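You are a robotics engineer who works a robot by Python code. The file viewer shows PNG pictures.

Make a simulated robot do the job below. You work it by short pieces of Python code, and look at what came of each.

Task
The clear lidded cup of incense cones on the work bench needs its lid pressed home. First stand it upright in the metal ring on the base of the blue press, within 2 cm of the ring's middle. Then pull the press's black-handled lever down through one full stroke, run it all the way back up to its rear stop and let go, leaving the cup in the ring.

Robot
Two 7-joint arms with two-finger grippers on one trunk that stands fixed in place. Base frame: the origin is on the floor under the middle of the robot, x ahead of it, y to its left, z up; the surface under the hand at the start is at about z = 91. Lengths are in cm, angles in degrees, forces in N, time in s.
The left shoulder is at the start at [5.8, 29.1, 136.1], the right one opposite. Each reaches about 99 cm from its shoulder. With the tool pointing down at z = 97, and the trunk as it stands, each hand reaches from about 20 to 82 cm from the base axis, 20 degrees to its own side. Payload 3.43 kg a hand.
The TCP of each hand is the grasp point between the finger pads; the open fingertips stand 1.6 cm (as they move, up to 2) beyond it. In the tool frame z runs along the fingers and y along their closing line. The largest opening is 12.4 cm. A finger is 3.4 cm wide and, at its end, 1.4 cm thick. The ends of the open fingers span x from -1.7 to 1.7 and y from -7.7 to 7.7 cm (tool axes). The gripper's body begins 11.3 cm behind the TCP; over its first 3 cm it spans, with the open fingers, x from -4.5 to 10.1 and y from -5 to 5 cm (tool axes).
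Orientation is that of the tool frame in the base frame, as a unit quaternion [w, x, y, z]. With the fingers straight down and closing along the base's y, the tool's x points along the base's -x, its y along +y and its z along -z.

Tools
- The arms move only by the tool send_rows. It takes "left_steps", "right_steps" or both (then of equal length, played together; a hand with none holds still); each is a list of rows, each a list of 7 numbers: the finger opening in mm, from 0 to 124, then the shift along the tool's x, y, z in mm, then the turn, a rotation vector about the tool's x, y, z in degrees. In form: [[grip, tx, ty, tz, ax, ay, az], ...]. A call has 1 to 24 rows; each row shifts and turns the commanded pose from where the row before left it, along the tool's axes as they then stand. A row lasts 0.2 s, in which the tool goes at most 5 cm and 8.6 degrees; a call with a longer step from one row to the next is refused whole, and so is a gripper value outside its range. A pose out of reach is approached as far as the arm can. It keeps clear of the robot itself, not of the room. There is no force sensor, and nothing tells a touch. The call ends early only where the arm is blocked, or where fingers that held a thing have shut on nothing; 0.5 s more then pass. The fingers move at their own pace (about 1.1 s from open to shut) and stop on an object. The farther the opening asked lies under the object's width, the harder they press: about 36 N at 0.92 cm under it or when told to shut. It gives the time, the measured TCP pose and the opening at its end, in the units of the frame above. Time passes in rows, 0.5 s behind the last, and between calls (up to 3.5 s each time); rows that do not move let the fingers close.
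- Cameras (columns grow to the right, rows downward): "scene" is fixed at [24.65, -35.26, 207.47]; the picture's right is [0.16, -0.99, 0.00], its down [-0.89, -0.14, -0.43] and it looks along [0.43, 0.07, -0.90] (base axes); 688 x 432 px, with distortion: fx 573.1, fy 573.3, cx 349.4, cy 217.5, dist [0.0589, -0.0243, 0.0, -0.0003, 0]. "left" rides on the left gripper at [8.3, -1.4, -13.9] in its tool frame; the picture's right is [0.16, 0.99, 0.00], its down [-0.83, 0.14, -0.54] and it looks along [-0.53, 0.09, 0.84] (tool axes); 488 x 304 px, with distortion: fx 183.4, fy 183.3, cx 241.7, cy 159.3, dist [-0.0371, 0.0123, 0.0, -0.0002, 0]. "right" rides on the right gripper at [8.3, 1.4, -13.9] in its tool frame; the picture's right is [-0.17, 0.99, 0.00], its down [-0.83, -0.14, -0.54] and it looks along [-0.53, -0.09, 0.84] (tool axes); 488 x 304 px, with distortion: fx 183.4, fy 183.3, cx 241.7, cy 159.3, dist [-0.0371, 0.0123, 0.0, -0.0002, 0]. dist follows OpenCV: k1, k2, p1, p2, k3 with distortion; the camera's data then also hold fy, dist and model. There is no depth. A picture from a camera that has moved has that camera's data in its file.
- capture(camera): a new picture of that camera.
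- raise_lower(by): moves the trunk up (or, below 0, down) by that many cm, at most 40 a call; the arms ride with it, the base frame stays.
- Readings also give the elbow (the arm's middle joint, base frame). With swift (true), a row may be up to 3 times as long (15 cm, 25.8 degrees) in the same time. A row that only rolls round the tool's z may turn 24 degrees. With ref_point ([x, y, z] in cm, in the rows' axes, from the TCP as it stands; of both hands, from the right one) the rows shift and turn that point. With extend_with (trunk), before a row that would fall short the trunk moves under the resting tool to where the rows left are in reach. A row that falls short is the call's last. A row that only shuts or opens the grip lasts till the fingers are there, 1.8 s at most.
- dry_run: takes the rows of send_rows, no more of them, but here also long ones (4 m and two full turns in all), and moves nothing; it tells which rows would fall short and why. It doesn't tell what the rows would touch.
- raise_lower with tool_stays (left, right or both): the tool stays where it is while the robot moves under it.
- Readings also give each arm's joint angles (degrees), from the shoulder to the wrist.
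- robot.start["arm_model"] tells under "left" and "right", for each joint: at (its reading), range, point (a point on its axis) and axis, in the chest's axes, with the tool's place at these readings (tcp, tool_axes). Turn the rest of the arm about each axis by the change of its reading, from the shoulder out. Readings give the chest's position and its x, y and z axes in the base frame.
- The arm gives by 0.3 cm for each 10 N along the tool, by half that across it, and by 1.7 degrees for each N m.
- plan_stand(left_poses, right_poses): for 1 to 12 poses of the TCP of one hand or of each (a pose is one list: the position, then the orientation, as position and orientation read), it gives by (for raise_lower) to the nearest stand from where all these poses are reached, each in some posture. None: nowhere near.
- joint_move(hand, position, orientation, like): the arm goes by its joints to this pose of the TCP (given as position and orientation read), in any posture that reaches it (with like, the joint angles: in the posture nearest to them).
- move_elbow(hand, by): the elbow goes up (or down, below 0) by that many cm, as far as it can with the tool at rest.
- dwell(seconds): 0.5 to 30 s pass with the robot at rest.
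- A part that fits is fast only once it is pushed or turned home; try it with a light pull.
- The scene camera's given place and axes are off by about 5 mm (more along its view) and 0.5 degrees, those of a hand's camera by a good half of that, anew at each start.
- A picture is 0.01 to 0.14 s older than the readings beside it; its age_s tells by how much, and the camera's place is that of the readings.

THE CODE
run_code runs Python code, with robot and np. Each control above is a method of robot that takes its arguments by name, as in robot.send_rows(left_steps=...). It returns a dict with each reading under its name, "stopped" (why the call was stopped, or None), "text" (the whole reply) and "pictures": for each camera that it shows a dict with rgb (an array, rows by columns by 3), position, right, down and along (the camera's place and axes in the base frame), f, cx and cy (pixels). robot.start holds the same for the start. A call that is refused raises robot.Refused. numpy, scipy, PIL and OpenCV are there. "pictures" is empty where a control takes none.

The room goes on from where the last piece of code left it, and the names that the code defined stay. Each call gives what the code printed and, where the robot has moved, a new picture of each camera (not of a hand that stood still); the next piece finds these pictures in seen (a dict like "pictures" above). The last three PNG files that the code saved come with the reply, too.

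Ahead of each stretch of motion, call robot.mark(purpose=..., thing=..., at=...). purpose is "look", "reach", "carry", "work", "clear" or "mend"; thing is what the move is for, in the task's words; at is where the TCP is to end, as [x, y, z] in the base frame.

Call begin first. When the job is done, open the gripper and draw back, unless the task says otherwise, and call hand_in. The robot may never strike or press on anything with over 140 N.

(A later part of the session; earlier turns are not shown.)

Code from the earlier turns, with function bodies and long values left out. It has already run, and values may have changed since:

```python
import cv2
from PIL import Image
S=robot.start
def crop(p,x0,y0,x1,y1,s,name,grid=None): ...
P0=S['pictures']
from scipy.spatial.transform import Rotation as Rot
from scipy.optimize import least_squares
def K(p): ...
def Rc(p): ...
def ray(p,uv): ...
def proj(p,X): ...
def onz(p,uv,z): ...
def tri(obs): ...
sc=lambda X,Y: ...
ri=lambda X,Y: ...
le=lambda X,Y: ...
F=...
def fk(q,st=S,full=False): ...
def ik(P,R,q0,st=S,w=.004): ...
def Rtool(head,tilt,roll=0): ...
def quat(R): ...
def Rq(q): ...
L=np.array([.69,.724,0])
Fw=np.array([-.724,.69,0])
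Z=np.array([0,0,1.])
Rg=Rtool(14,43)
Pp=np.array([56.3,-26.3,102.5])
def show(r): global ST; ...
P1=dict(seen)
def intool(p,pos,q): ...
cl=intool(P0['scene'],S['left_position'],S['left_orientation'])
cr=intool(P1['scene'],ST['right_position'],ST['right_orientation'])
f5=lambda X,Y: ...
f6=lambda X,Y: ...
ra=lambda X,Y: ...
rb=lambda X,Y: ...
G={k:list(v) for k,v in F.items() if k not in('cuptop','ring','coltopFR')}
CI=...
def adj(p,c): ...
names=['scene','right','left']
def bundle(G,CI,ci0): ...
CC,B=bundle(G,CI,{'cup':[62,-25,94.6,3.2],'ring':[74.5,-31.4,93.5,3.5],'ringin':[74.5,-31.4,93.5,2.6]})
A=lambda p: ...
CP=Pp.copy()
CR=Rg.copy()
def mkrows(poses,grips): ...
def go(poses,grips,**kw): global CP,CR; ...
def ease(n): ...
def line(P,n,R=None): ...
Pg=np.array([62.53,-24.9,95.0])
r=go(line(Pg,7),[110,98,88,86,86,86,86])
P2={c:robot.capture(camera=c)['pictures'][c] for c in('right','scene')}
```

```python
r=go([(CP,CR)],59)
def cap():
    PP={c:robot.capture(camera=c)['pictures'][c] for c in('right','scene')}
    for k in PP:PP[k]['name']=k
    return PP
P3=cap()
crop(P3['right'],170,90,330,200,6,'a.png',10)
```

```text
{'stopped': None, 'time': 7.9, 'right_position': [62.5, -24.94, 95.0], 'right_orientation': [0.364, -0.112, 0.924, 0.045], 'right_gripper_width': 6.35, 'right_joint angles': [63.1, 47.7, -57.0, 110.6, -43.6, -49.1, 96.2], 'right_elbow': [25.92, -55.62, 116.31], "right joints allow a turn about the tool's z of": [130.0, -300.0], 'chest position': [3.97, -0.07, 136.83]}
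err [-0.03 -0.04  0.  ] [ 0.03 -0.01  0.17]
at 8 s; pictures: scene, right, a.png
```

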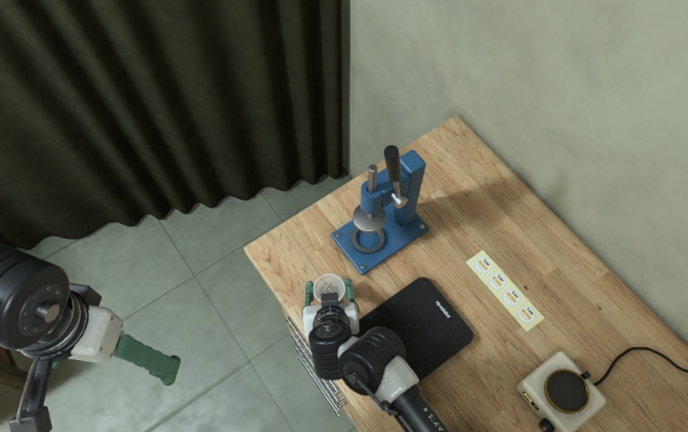

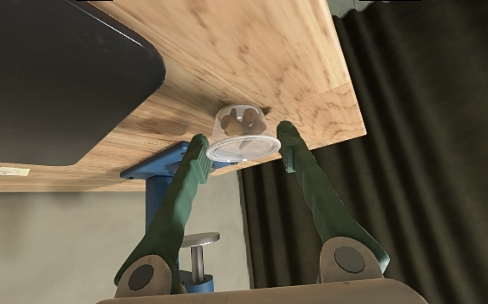

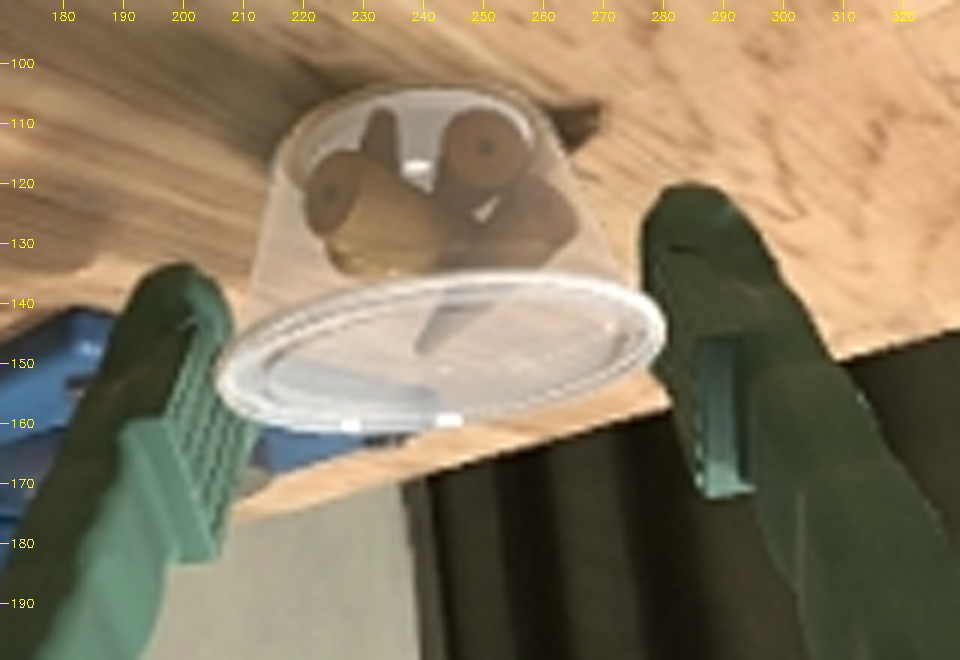

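```python
def bez(pts,n,R=None):
    pts=[CP]+[np.array(p,float) for p in pts];R=CR if R is None else R;rv=Rot.from_matrix(CR.T@R).as_rotvec();out=[]
    for s in ease(n):
        a=list(pts)
        while len(a)>1:a=[(1-s)*x+s*y for x,y in zip(a,a[1:])]
        out.append((a[0],CR@Rot.from_rotvec(rv*s).as_matrix()))
    return out
Pm=np.array([69.6,-28.3,98.4])
robot.mark(purpose='carry',thing='clear lidded cup of incense cones',at=[75.95,-31.25,95.9])
r=go(bez([CP+[0,0,3.4],CP+[2,-1,3.7],Pm],8),59)
P4=cap()
crop(P4['right'],130,80,310,200,6,'a.png',10)
crop(P4['scene'],310,190,410,300,8,'b.png',10)
crop(P3['scene'],290,255,370,320,10,'c.png',10)
```

```text
{'stopped': None, 'time': 9.9, 'right_position': [69.59, -28.26, 98.43], 'right_orientation': [0.364, -0.112, 0.924, 0.045], 'right_gripper_width': 6.35, 'right_joint angles': [70.5, 45.7, -53.9, 99.1, -49.5, -40.6, 94.1], 'right_elbow': [28.7, -54.86, 118.95], "right joints allow a turn about the tool's z of": [140.0, -300.0], 'chest position': [3.97, -0.07, 136.83]}
err [-0.01  0.04  0.03] [ 0.03 -0.01  0.17]
at 10 s; pictures: scene, right, a.png, b.png, c.png
```

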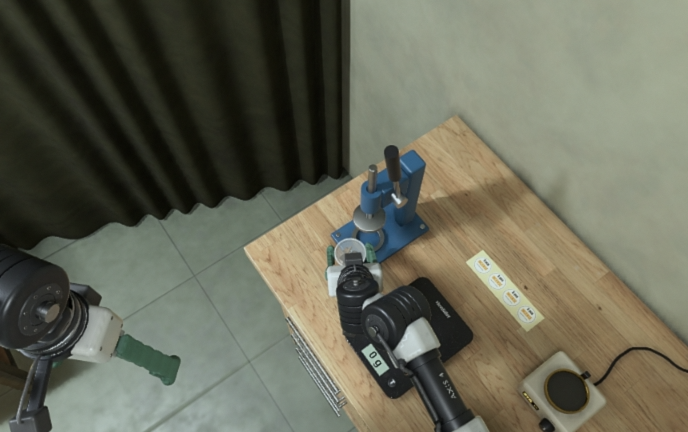

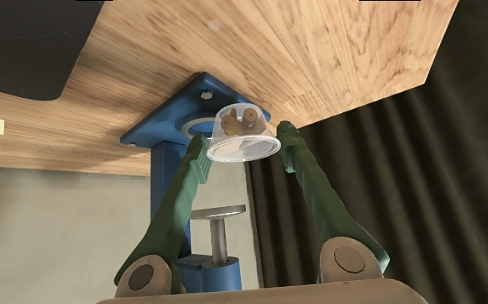

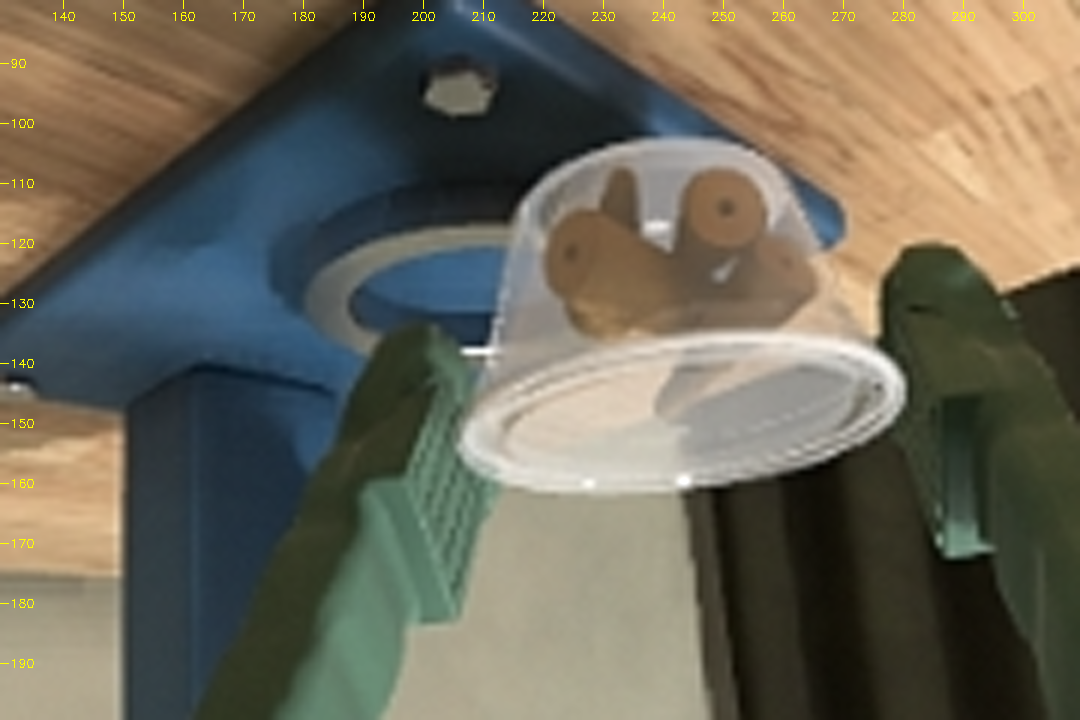

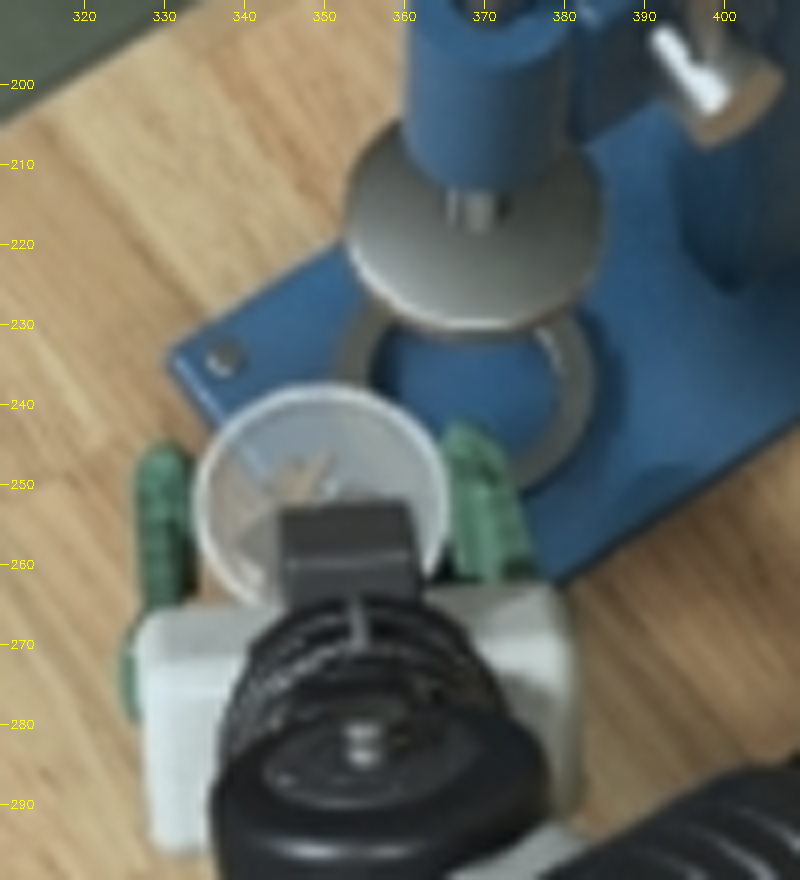

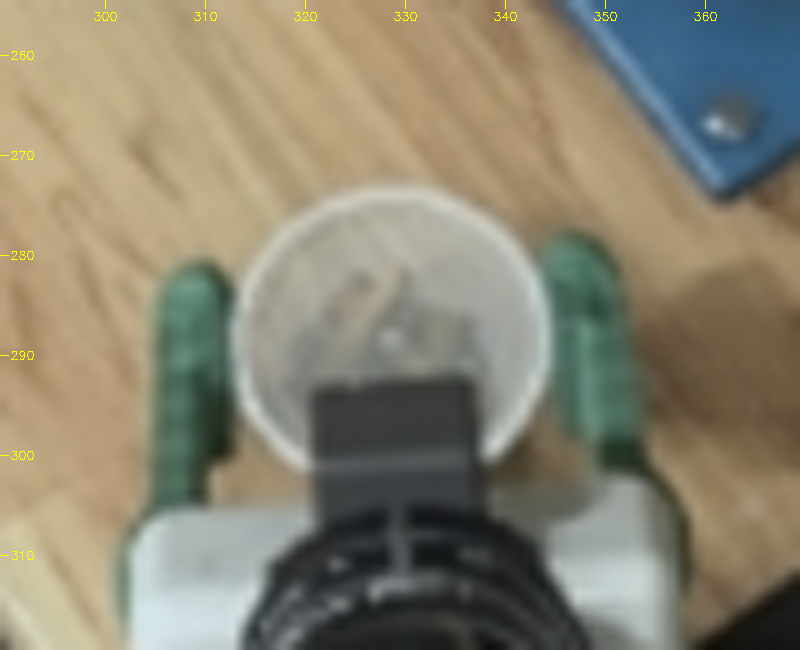

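```python
r4=lambda X,Y:(P4['right'],(130+X/6-.5,80+Y/6-.5));s4=lambda X,Y:(P4['scene'],(310+X/8-.5,190+Y/8-.5))
G['boltFR'].append(r4(460,93));G['boltBR'].append(r4(15,388));G['cornFL'].append(r4(846,238))
CI['ring']+=[r4(303,302),r4(480,224),r4(380,243),r4(335,343)]
CI['ringin']+=[r4(350,298),r4(480,247),r4(400,263)]
CI['held']=[r4(459,443),r4(907,385),r4(620,494),r4(510,481),r4(800,462),r4(875,425),r4(720,333),r4(560,366),r4(840,338),s4(193,508),s4(452,505),s4(322,382),s4(230,420),s4(414,418),s4(230,591)]
CC,B=bundle(G,CI,{'cup':[62,-25,94.6,3.2],'ring':[75.9,-31.4,93.1,3.5],'ringin':[75.9,-31.4,93.1,2.6],'held':[69.6,-28.3,98,3.3]})
off=B['held'][:3]-np.array(ST['right_position']);print(off)
def circ(c,r,n=60):
    t=np.linspace(0,2*np.pi,n);return np.array(c)+r*np.c_[np.cos(t),np.sin(t),0*t]
def overlay(p,box,s,curves,name):
    c=crop(p,*box,s,name,10)
    for X in curves:
        for u in proj(A(p),X):cv2.circle(c,(int((u[0]-box[0]+.5)*s),int((u[1]-box[1]+.5)*s)),1,(255,0,0),-1)
    Image.fromarray(c).save(name)
h=B['held'];rg=B['ring']
overlay(P4['right'],(130,60,310,230),6,[circ(h[:3],h[3]),circ(h[:3]-[0,0,3.5],2.25),circ(rg[:3],rg[3]),circ([rg[0],rg[1],92.05],rg[3]),circ(B['ringin'][:3],B['ringin'][3]),circ([rg[0],rg[1],102.8],3.25)],'a.png')
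```

```text
rms 0.7890459828259253 {'scene': array([-0.18, -0.22, -0.35, -0.52, -0.03,  0.32]), 'right': array([-0.05,  0.03,  0.27,  0.54, -0.28, -0.03]), 'left': array([ 0.02,  0.08, -0.01,  0.13, -0.13, -0.06])}
boltFR [ 69.61 -30.94  92.73]
boltFL [ 76.25 -24.33  92.53]
boltBR [ 81.53 -42.56  92.48]
cornFR [ 68.33 -31.    91.96]
cornFL [ 76.26 -22.78  92.24]
cornBR [ 81.18 -44.19  92.06]
ramtop [ 76.57 -30.92 122.29]
hubend [ 76.22 -37.15 111.95]
htop [ 74.46 -33.79 131.43]
hbot [ 75.5  -34.92 122.4 ]
plate [ 76.39 -31.08 103.51]
cup [ 63.01 -24.76  94.58   3.38]
ring [ 76.39 -31.02  93.33   3.57]
ringin [ 76.4  -31.05  93.33   2.63]
held [ 70.15 -28.03  98.22   3.4 ]
[ 0.56  0.23 -0.21]
at 10 s; pictures: a.png
```

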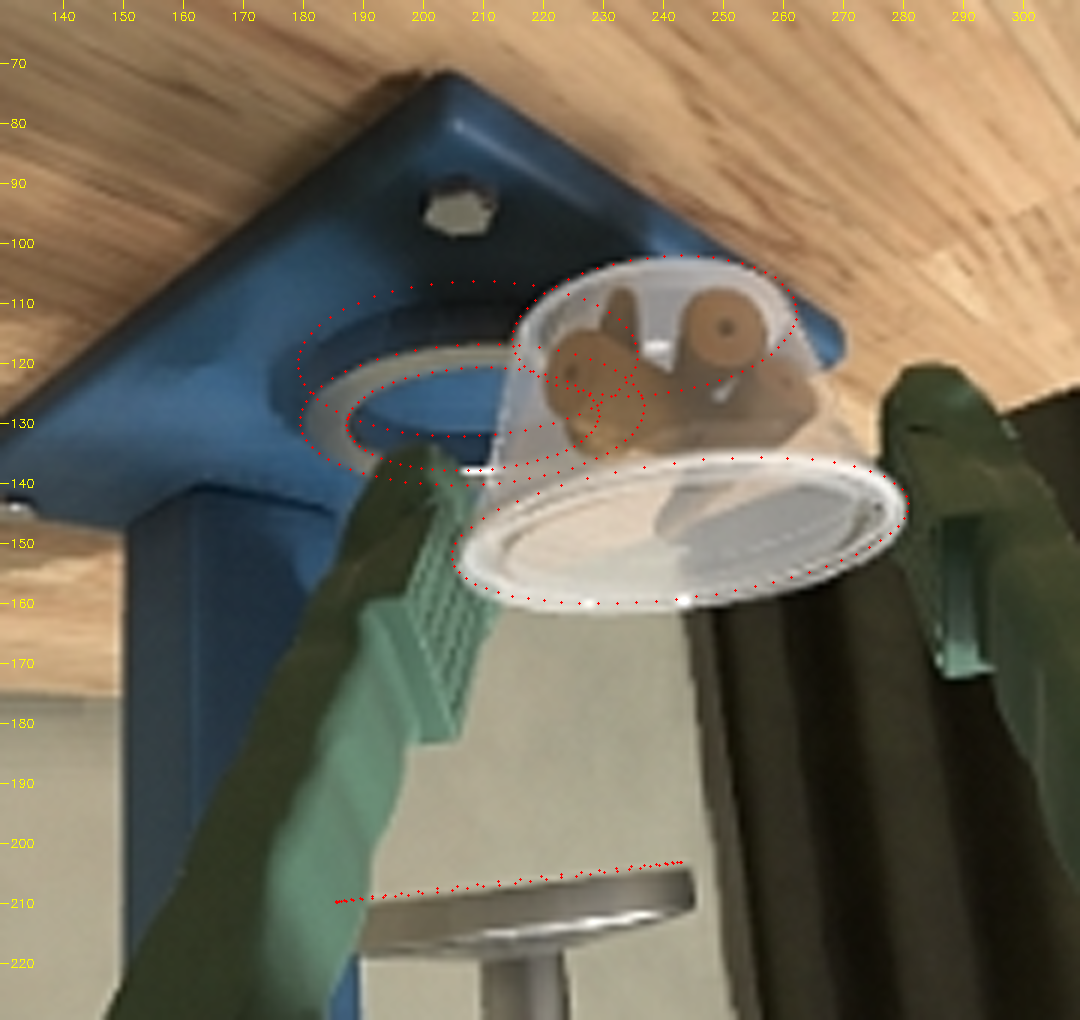

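```python
Pa=np.array([75.87,-31.27,97.7])
r=go(bez([[73,-29.9,98.3],[75.87,-31.27,98.2],Pa],6),59)
P5=cap()
crop(P5['right'],170,70,330,200,6,'a.png',10)
crop(P5['scene'],320,180,420,290,8,'b.png',10)
```

```text
{'stopped': None, 'time': 11.3, 'right_position': [75.85, -31.19, 97.64], 'right_orientation': [0.364, -0.112, 0.924, 0.045], 'right_gripper_width': 6.35, 'right_joint angles': [74.6, 42.2, -54.9, 84.1, -45.7, -33.2, 84.8], 'right_elbow': [31.32, -53.02, 119.3], "right joints allow a turn about the tool's z of": [180.0, -300.0], 'chest position': [3.97, -0.07, 136.83]}
err [-0.02  0.08 -0.06] [ 0.03 -0.01  0.17]
at 11 s; pictures: scene, right, a.png, b.png
```

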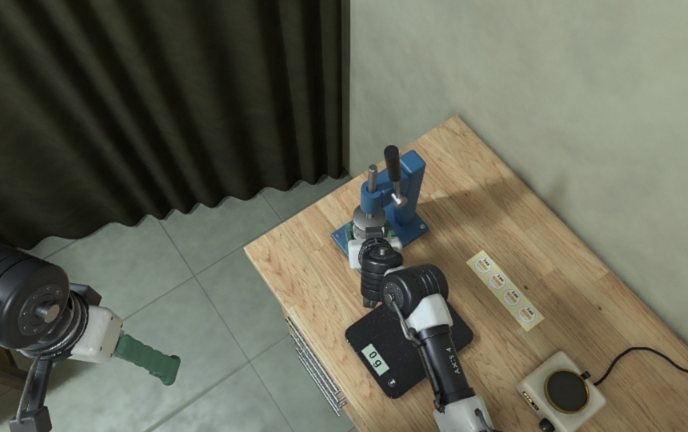

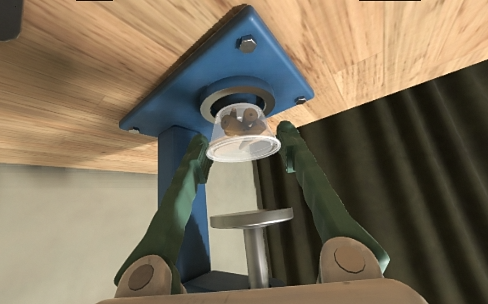

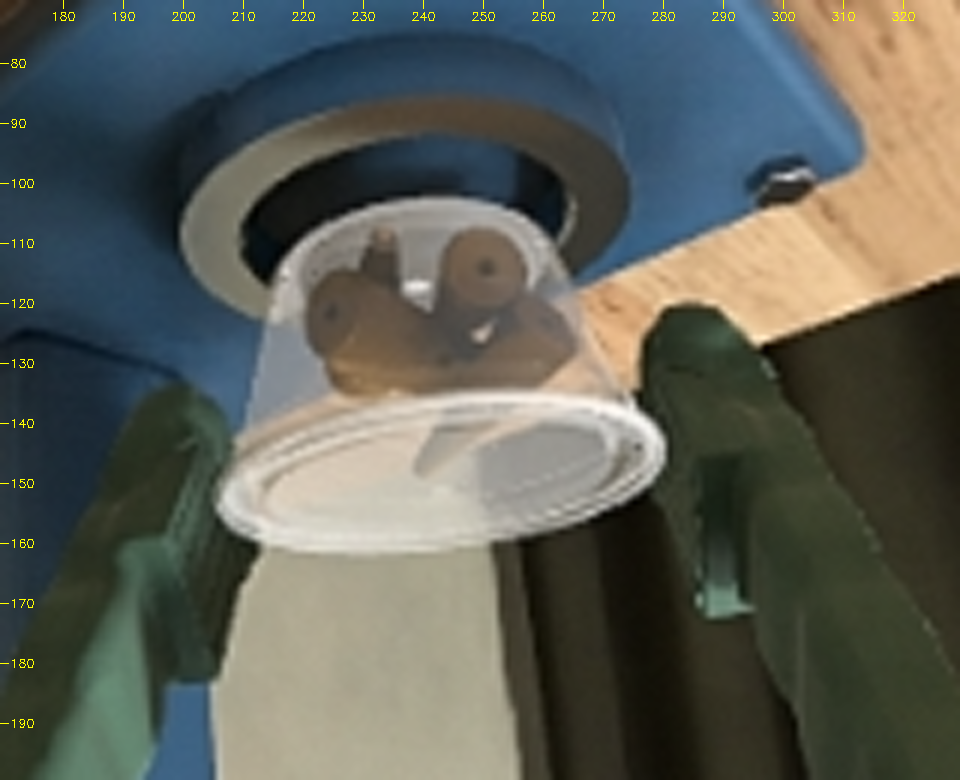

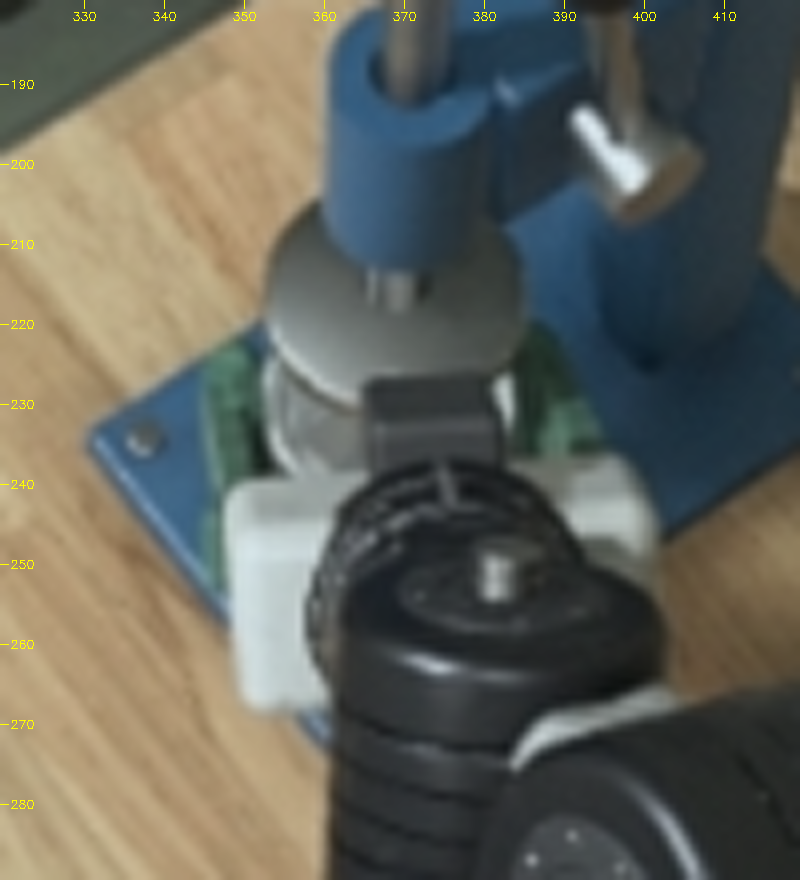

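```python
r5=lambda X,Y:(P5['right'],(170+X/6-.5,70+Y/6-.5))
hc=np.array(ST['right_position'])+off
overlay(P5['right'],(170,60,330,240),6,[circ(hc,h[3]),circ(hc-[0,0,3.5],2.25),circ(rg[:3],rg[3]),circ([rg[0],rg[1],92.33],rg[3]),circ(B['ringin'][:3],B['ringin'][3]),circ([rg[0],rg[1],102.9],3.25)],'a.png')
def fitc(obs,r):
    def f(c): return [np.linalg.norm(onz(A(p),uv,c[2])-c)-rr for (p,uv),rr in zip(obs,r)]
    s=least_squares(f,rg[:3]);return s.x,s.fun
o=[r5(180,237),r5(632,187),r5(420,93),r5(300,117),r5(550,112),r5(230,305),r5(600,258)];i=[r5(241,232),r5(578,205),r5(430,135),r5(320,155),r5(530,152)]
print(fitc(o+i,[3.57]*7+[2.63]*5),hc)
```

```text
(array([ 76.13, -31.01,  93.32]), array([-0.01, -0.02, -0.02,  0.  , -0.09, -0.01,  0.01,  0.02,  0.07,  0.01,  0.07,  0.03])) [ 76.41 -30.96  97.43]
at 11 s; pictures: a.png
```

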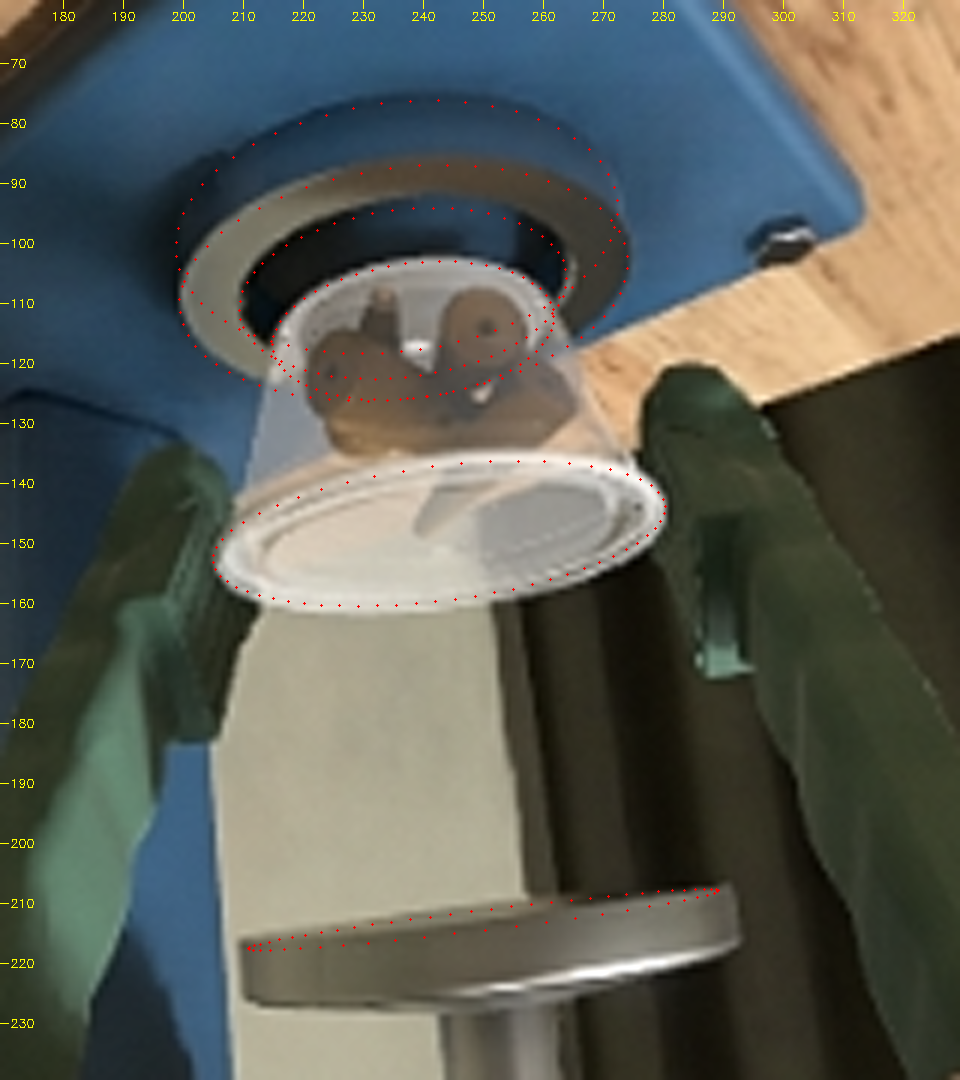

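```python
Ps=np.array([75.75,-31.31,96.1])
robot.mark(purpose='carry',thing='clear lidded cup of incense cones',at=Ps.tolist())
r=go(line(Ps,5),59)
P6=cap()
hc=np.array(ST['right_position'])+off
overlay(P6['right'],(170,70,330,200),6,[circ(hc,h[3]),circ(rg[:3],rg[3])],'a.png')
```

```text
{'stopped': None, 'time': 12.7, 'right_position': [75.79, -31.22, 96.19], 'right_orientation': [0.365, -0.112, 0.923, 0.045], 'right_gripper_width': 6.35, 'right_joint angles': [73.1, 42.0, -55.5, 83.1, -42.8, -32.8, 82.7], 'right_elbow': [31.12, -52.9, 118.71], "right joints allow a turn about the tool's z of": [180.0, -300.0], 'chest position': [3.98, -0.05, 136.83]}
err [0.04 0.09 0.09] [ 0.04 -0.16  0.15]
at 13 s; pictures: scene, right, a.png
```

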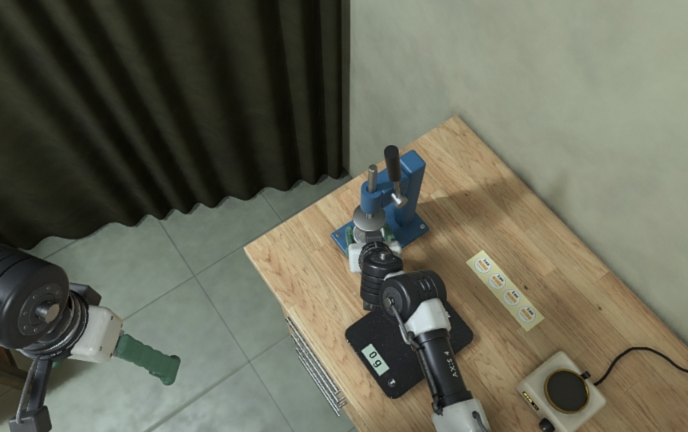

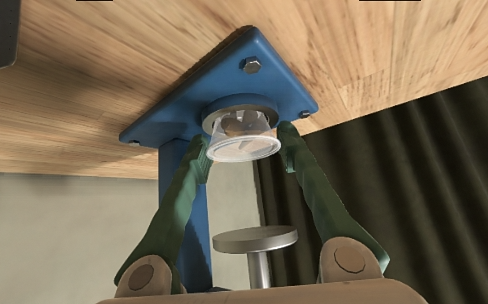

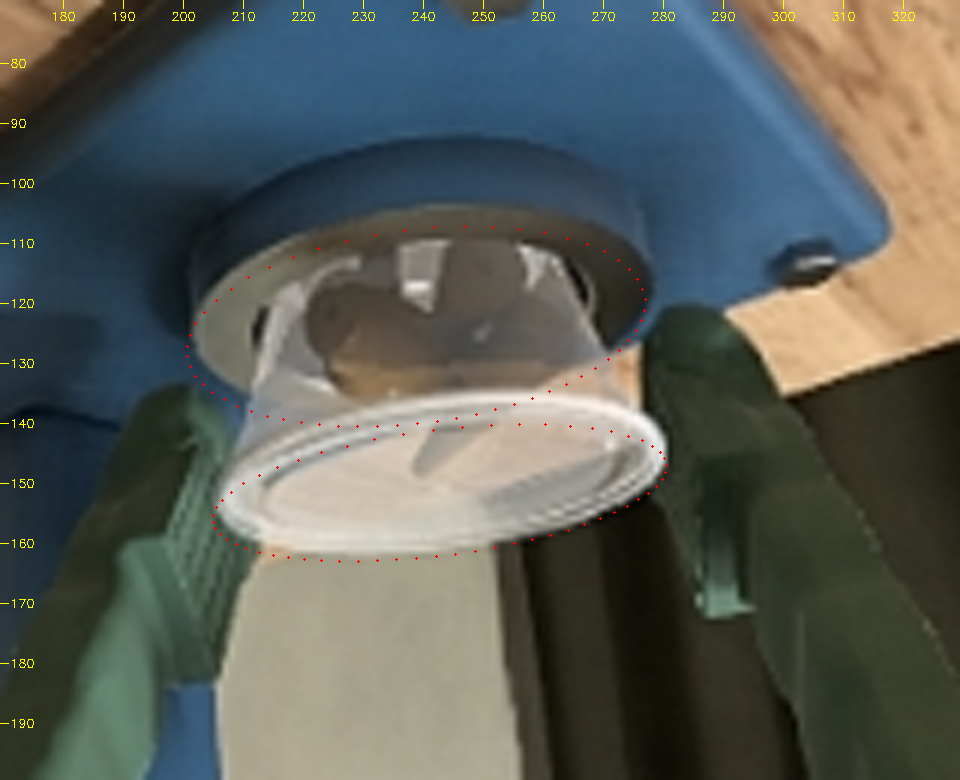

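```python
def setL(a):
    global L,Fw
    a=np.radians(a);L=np.array([np.cos(a),np.sin(a),0]);Fw=np.array([-L[1],L[0],0])
setL(45.3)
H=28.1*L-80.19*Fw+111.9*Z
def U(a): return Z*np.cos(np.radians(a))+Fw*np.sin(np.radians(a))
def Rl(a):
    x=-U(a);return np.array([x,np.cross(L,x),L]).T
Pv=np.array([66.0,-42.5,116.])
rv=Rot.from_matrix(CR.T@Rl(10.3)).as_rotvec();print(np.degrees(np.linalg.norm(rv)))
n=14
path=bez([CP+[-12,-3,3.5],[63.5,-39,105],Pv],n)
fr=np.r_[np.zeros(3),ease(n-3)]*.85
path=[(p,CR@Rot.from_rotvec(rv*f).as_matrix()) for (p,_),f in zip(path,fr)]
fp=np.array([[x,s*y,z] for x in(-1.7,0,1.7) for y in(4.05,5.5) for s in(-1,1) for z in np.arange(-11,2.1,1)])
def dcyl(X,c,r,z0,z1): 
    return np.hypot(np.maximum(np.linalg.norm(X[:,:2]-c,axis=1)-r,0),np.maximum(0,np.maximum(z0-X[:,2],X[:,2]-z1))).min()
for p,R in path:
    X=p+fp@R.T;print(p,round(dcyl(X,[75.9,-31.25],3.25,92,96.3),1),round(dcyl(X,[76,-31.2],3.3,102.8,103.8),1))
print(robot.dry_run(right_steps=mkrows(path,80))['text'])
```

```text
59.119430443209374
[ 75.23 -31.44  96.25] 0.8 2.3
[ 73.86 -31.82  96.7 ] 0.8 2.9
[ 71.98 -32.44  97.43] 1.2 3.6
[ 69.93 -33.27  98.43] 2.7 4.3
[ 68.03 -34.29  99.74] 4.8 4.7
[ 66.49 -35.46 101.34] 7.1 5.3
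[ 65.44 -36.72 103.24] 9.3 6.4
[ 64.87 -37.99 105.39] 11.2 7.8
[ 64.74 -39.21 107.72] 13.1 9.4
[ 64.91 -40.3  110.09] 15.0 10.6
[ 65.24 -41.22 112.33] 16.8 11.7
[ 65.61 -41.91 114.22] 18.4 12.8
[ 65.89 -42.35 115.52] 19.5 13.7
[ 66.  -42.5 116. ] 19.9 14.0
every row is in reach
at 13 s; pictures: scene
```

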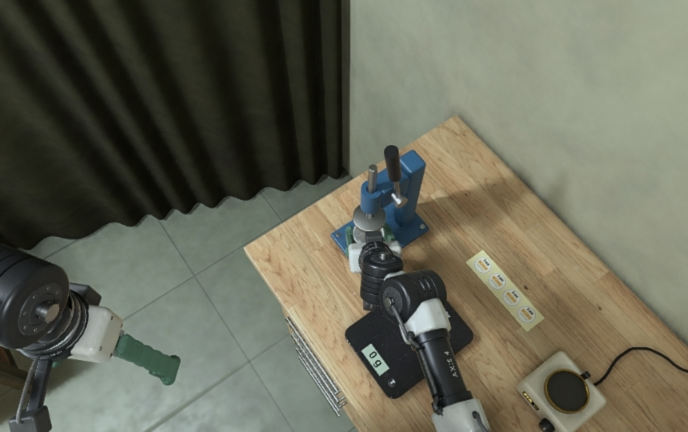

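```python
robot.mark(purpose='clear',thing='clear lidded cup of incense cones',at=Pv.tolist())
r=go([(CP,CR)]+path,82)
P7=cap()
crop(P7['right'],180,0,310,260,4,'a.png',10)
crop(P7['scene'],320,135,440,285,7,'b.png',10)
```

```text
{'stopped': None, 'time': 16.5, 'right_position': [66.01, -42.55, 116.06], 'right_orientation': [0.638, -0.301, 0.683, 0.19], 'right_gripper_width': 8.16, 'right_joint angles': [52.7, 76.2, -46.4, 97.5, -0.5, 23.1, 65.1], 'right_elbow': [13.61, -65.79, 127.59], "right joints allow a turn about the tool's z of": [110.0, -240.0], 'chest position': [4.11, 0.03, 136.77]}
err [ 0.01 -0.05  0.06] [ 0.06 -0.06  0.03]
at 17 s; pictures: scene, right, a.png, b.png
```

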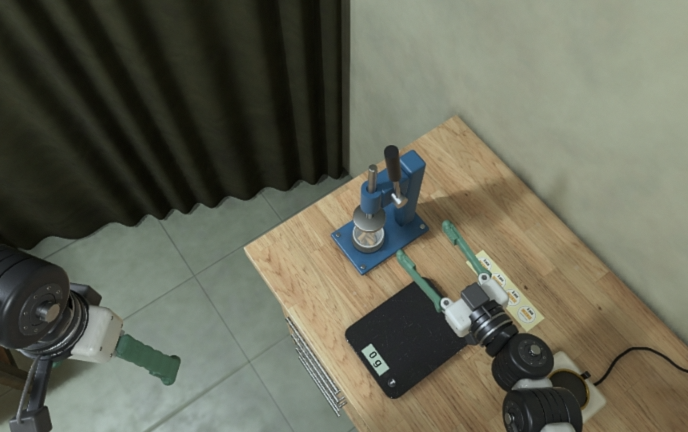

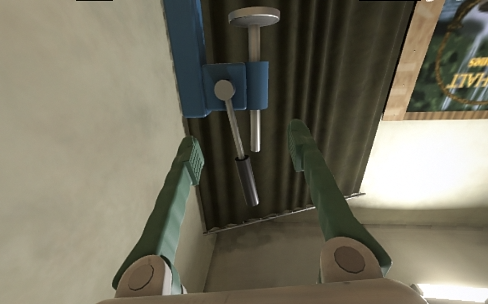

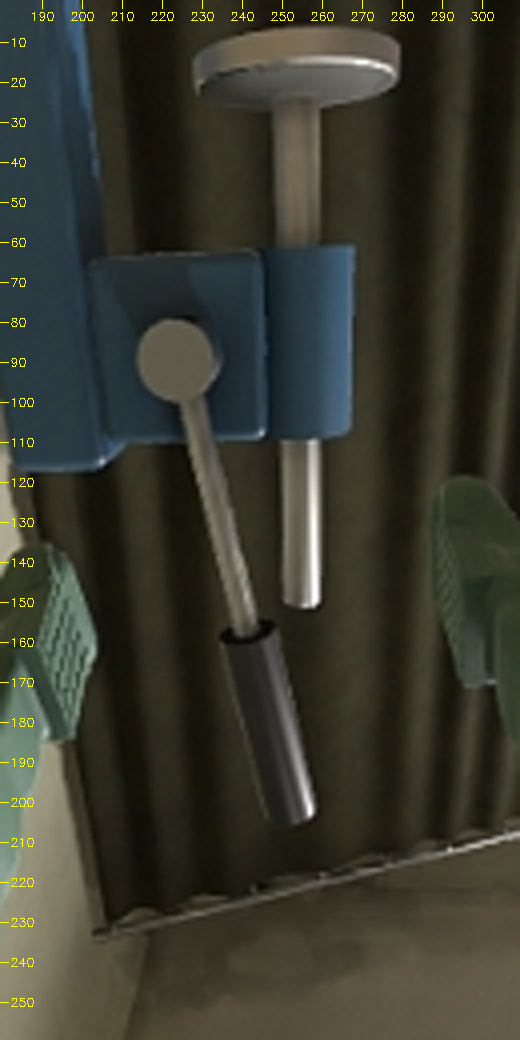

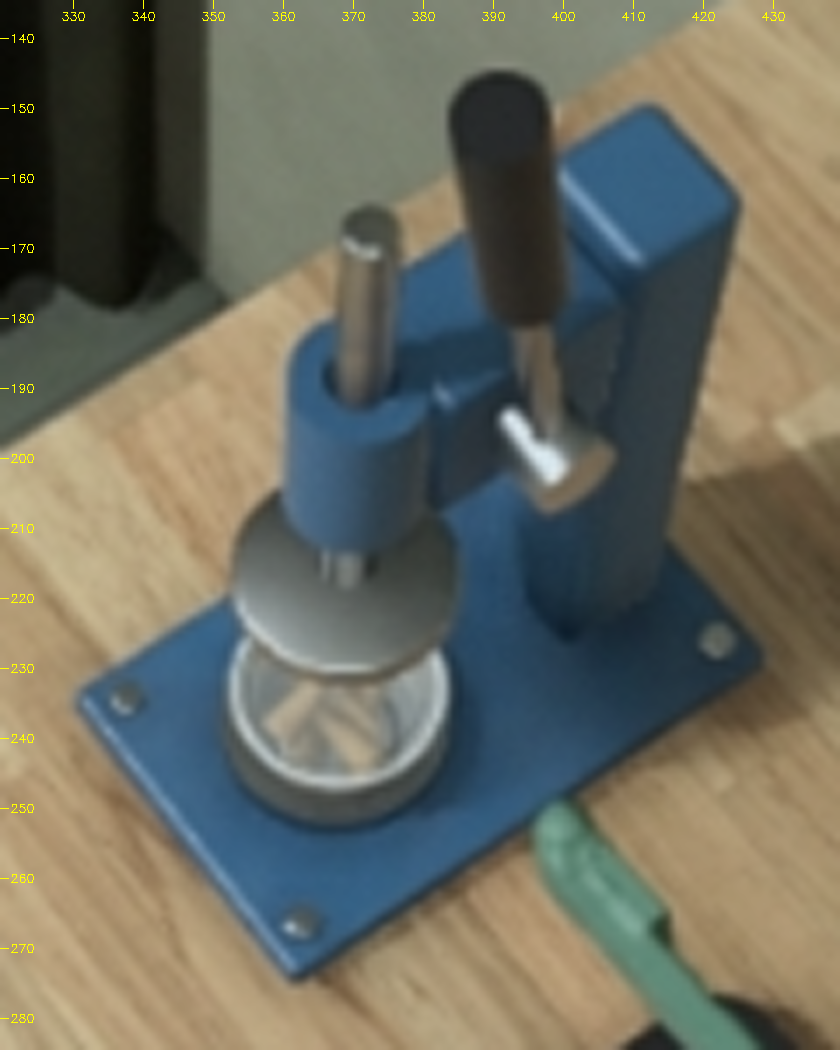

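```python
r7=lambda X,Y:(P7['right'],(180+X/4-.5,Y/4-.5))
G['hubend'].append(r7(176.5,361));G['hbot'].append(r7(248,638));G['htop'].append(r7(292,809));G['ramtop'].append(r7(303,601))
CC,B=bundle(G,CI,{'cup':[62,-25,94.6,3.2],'ring':[75.9,-31.4,93.1,3.5],'ringin':[75.9,-31.4,93.1,2.6],'held':[69.6,-28.3,98,3.3]})
M=np.array([L,Fw,Z])
for k in('hubend','hbot','htop','ramtop','plate','ring'):print(k,M@B[k][:3], [ (proj(A(p),B[k])[0]-uv).round(1) for p,uv in G.get(k,[])])
for k in('hbot','htop'):
    d=M@(B[k]-B['hubend']);print(np.degrees(np.arctan2(d[1],d[2])),np.hypot(d[1],d[2]))
print(intool(P7['right'],ST['right_position'],ST['right_orientation'])['position'],intool(P7['right'],ST['right_position'],ST['right_orientation'])['along'])
```

```text
rms 0.8137691743233384 {'scene': array([-0.15, -0.14, -0.27, -0.45, -0.04,  0.22]), 'right': array([-0.06, -0.05,  0.07,  0.45, -0.19, -0.  ]), 'left': array([-0.01,  0.03, -0.12,  0.07, -0.11, -0.17])}
boltFR [ 69.38 -31.01  92.68]
boltFL [ 76.04 -24.41  92.44]
boltBR [ 81.27 -42.64  92.43]
cornFR [ 68.11 -31.08  91.89]
cornFL [ 76.03 -22.86  92.17]
cornBR [ 80.91 -44.27  92.  ]
ramtop [ 76.16 -31.06 122.54]
hubend [ 75.91 -37.16 111.9 ]
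htop [ 74.16 -33.86 131.49]
hbot [ 75.16 -35.04 122.57]
plate [ 76.18 -31.16 103.44]
cup [ 62.81 -24.83  94.5    3.38]
ring [ 76.16 -31.1   93.27   3.57]
ringin [ 76.16 -31.13  93.27   2.63]
held [ 69.92 -28.1   98.17   3.39]
hubend [ 26.98 -80.09 111.9 ] [array([0.1, 0.4]), array([-0.1,  0.2]), array([ 0.4, -0.9]), array([0.8, 0.3]), array([-0.5,  0.1])]
hbot [ 27.96 -78.07 122.57] [array([ 0.1, -0.2]), array([-0.2, -0.1]), array([-0.9,  0.2]), array([ 0.6, -0.5])]
htop [ 28.1  -76.53 131.49] [array([-0.4,  0. ]), array([-0.5, -0.1]), array([-0.1,  0.2]), array([-0. , -0.1])]
ramtop [ 31.5  -75.98 122.54] [array([0.1, 0. ]), array([-0.2,  0.5]), array([ 0.3, -0.2])]
plate [ 31.43 -76.06 103.44] [array([ 0.3, -0.1]), array([-0.3, -0.4]), array([0.5, 0.1])]
ring [ 31.46 -76.01  93.27] []
10.742928158160623 10.857752480301256
10.314010766293418 19.902802997851577
[  8.15   1.38 -13.95] [-0.53 -0.09  0.84]
at 17 s; pictures: none, as the robot has not moved
```

```python
H=28.05*L-80.1*Fw+111.9*Z;RAD=15.5;a0=10.4
def LP(a): return (H+RAD*U(a),Rl(a))
Ph,Rh=LP(a0);print(H,Ph)
path=bez([Ph-11*L-[0,0,3],Ph-8*L,Ph],10,Rh)
robot.mark(purpose='reach',thing="press's black-handled lever",at=Ph.tolist())
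r=go(path,[75,68,60,55,50,50,50,50,50,50])
P8=cap()
c=crop(P8['right'],170,40,320,220,5,'a.png',10)
crop(P8['scene'],340,125,460,245,7,'b.png',10)
print(proj(A(P8['right']),[Ph,B['htop'],B['hbot']]))
```

```text
[ 76.67 -36.4  111.9 ] [ 74.68 -34.44 127.15]
{'stopped': None, 'time': 19.0, 'right_position': [74.74, -34.35, 127.04], 'right_orientation': [0.675, -0.33, 0.626, 0.211], 'right_gripper_width': 5.0, 'right_joint angles': [72.3, 60.5, -44.4, 89.2, -17.4, 21.2, 60.0], 'right_elbow': [23.57, -61.54, 124.66], "right joints allow a turn about the tool's z of": [140.0, -250.0], 'chest position': [4.07, 0.04, 136.77]}
err [ 0.06  0.09 -0.11] [ 0.14  0.06 -0.04]
[[241.73 153.88]
 [248.61 190.34]
 [232.42 101.76]]
at 19 s; pictures: scene, right, a.png, b.png
```

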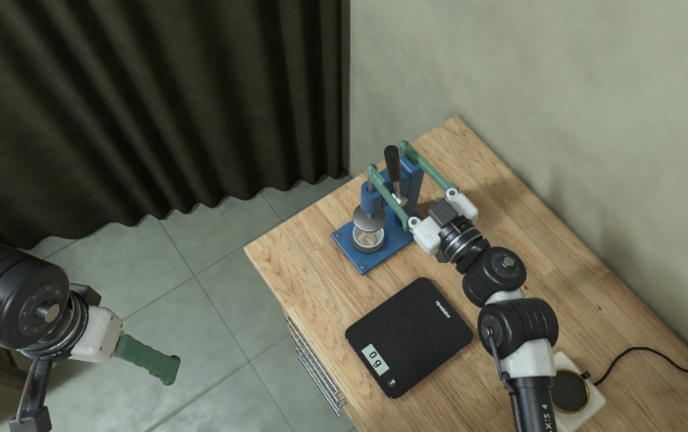

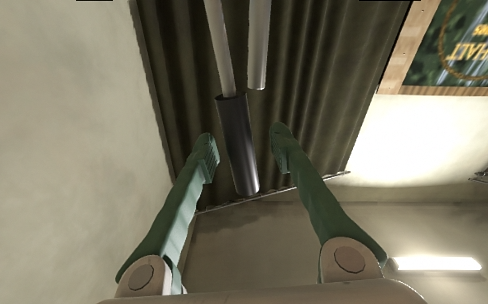

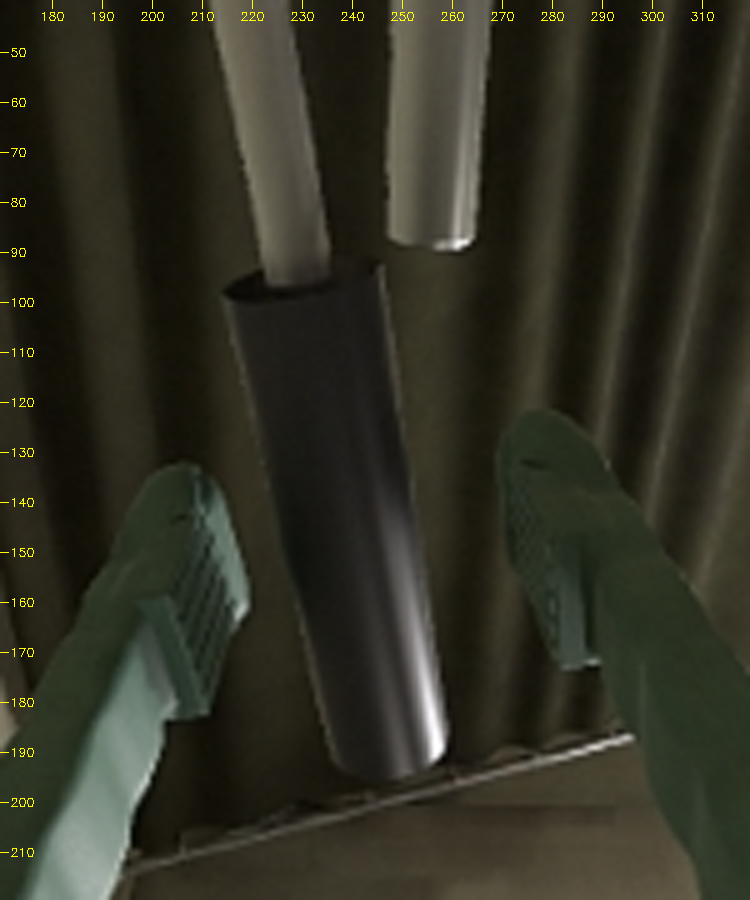

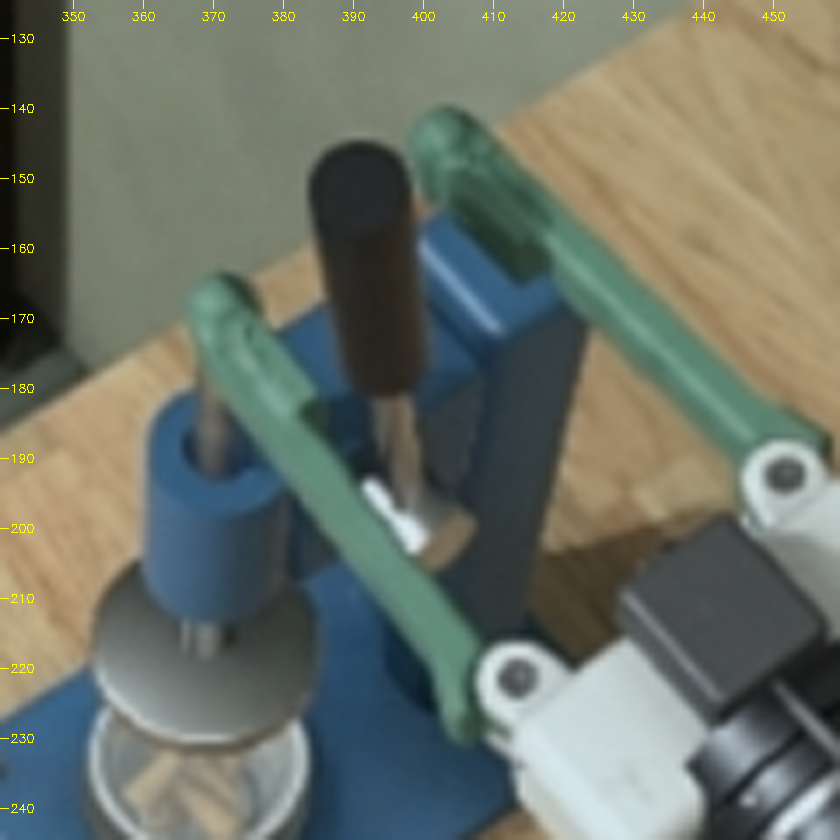

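```python
r=go([(CP,CR)],12)
P9=cap()
H=28.05*L-80.25*Fw+111.9*Z
def lev(r=None):
    r=r or ST;d=M@(np.array(r['right_position'])-H);x=-M@Rq(r['right_orientation'])[:,0]
    o=(np.degrees(np.arctan2(d[1],d[2])),np.hypot(d[1],d[2]),d[0],np.degrees(np.arctan2(x[1],x[2])));print('angle %.2f radius %.2f lateral %.2f roll %.2f'%o);return o
lev()
if 1.8<r['right_gripper_width']<2.8:
    robot.mark(purpose='work',thing="press's black-handled lever",at=LP(48)[0].tolist())
    r=go([LP(a) for a in(13,18,25,32,39,45,48)],12);lev()
P10=cap()
crop(P9['right'],170,40,320,220,4,'a.png',10)
crop(P10['right'],170,40,320,220,4,'b.png',10)
crop(P10['scene'],320,135,440,285,7,'c.png',10)
```

```text
{'stopped': None, 'time': 19.9, 'right_position': [74.75, -34.37, 127.13], 'right_orientation': [0.675, -0.331, 0.625, 0.212], 'right_gripper_width': 1.76, 'right_joint angles': [72.4, 60.4, -44.4, 89.1, -17.4, 21.1, 59.9], 'right_elbow': [23.44, -61.59, 124.63], "right joints allow a turn about the tool's z of": [140.0, -250.0], 'chest position': [4.13, 0.06, 136.77]}
err [ 0.07  0.07 -0.02] [-0.04 -0.03 -0.07]
angle 10.93 radius 15.51 lateral 0.10 roll 10.47
at 20 s; pictures: scene, right, a.png, b.png, c.png
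```

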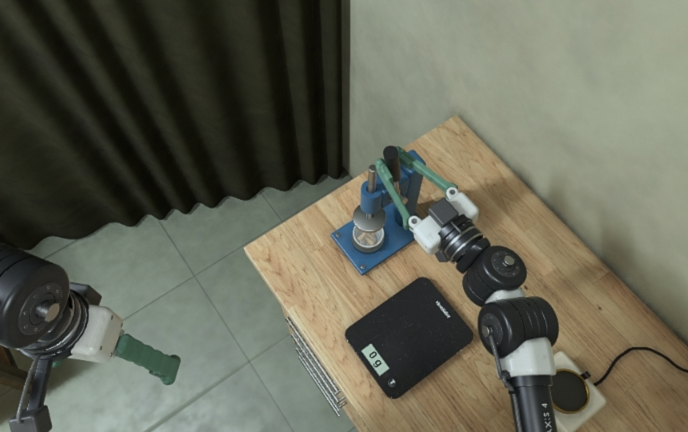

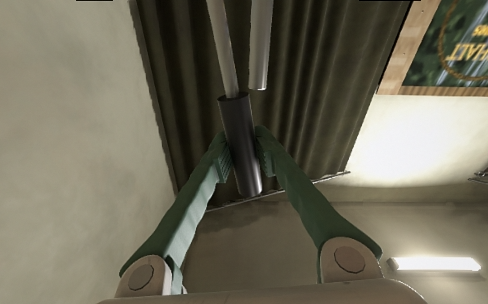

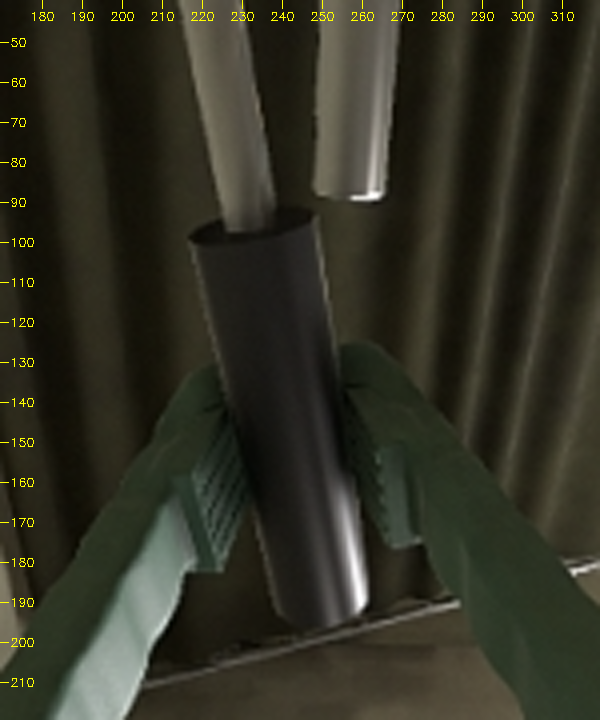

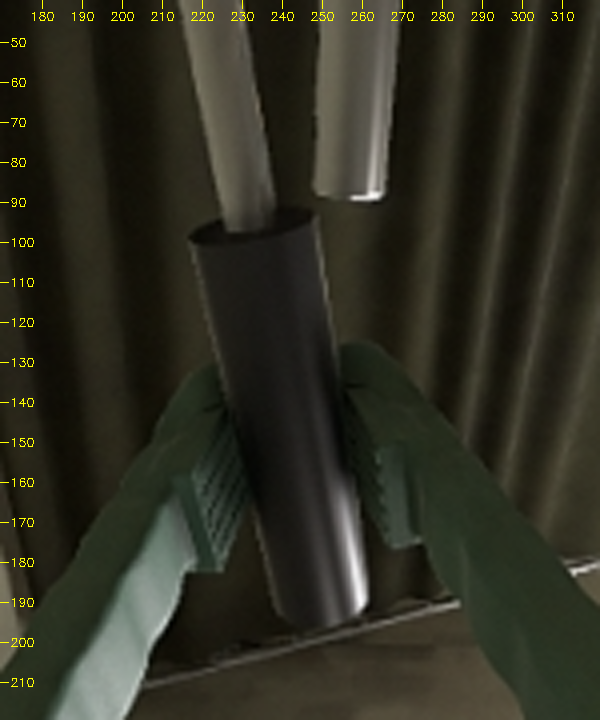

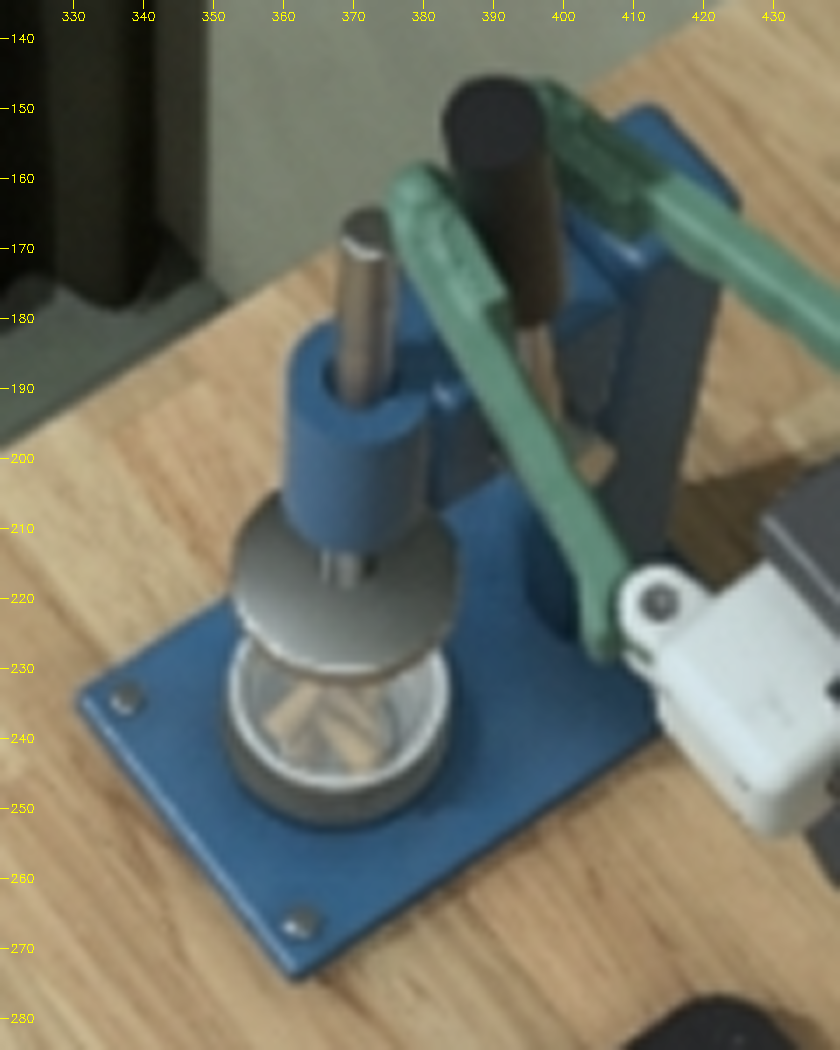

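```python
H=28.1*L-80.25*Fw+111.9*Z
robot.mark(purpose='work',thing="press's black-handled lever",at=LP(48)[0].tolist())
r=go([LP(a) for a in(13,18,25,32,39,45,48)],12);lev()
P10=cap()
crop(P10['right'],170,40,320,220,4,'b.png',10)
def ramov(PP,name,zs):
    overlay(PP['scene'],(320,150,440,290),7,[circ([76.17,-31.13,z],3.3,30) for z in zs],name)
ramov(P10,'c.png',[])
print([(z,proj(A(P10['scene']),[76.16,-31.06,z])[0].round(1)) for z in(122.5,121.5,120.5,119.5,118.5,117.5,116.5,115.5)])
```

```text
{'stopped': None, 'time': 21.8, 'right_position': [68.72, -28.1, 122.48], 'right_orientation': [0.707, -0.513, 0.486, -0.016], 'right_gripper_width': 1.76, 'right_joint angles': [65.0, 64.6, -51.5, 104.4, -3.7, 11.5, 23.0], 'right_elbow': [20.12, -62.85, 124.33], "right joints allow a turn about the tool's z of": [170.0, -200.0], 'chest position': [3.97, 0.0, 136.78]}
err [0.1  0.27 0.21] [0.06 0.01 0.16]
angle 47.73 radius 15.73 lateral 0.26 roll 47.84
[(122.5, array([372.4, 167.7])), (121.5, array([372.2, 170.6])), (120.5, array([372. , 173.6])), (119.5, array([371.8, 176.4])), (118.5, array([371.6, 179.3])), (117.5, array([371.4, 182. ])), (116.5, array([371.2, 184.7])), (115.5, array([371. , 187.4]))]
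at 22 s; pictures: scene, right, b.png, c.png
```

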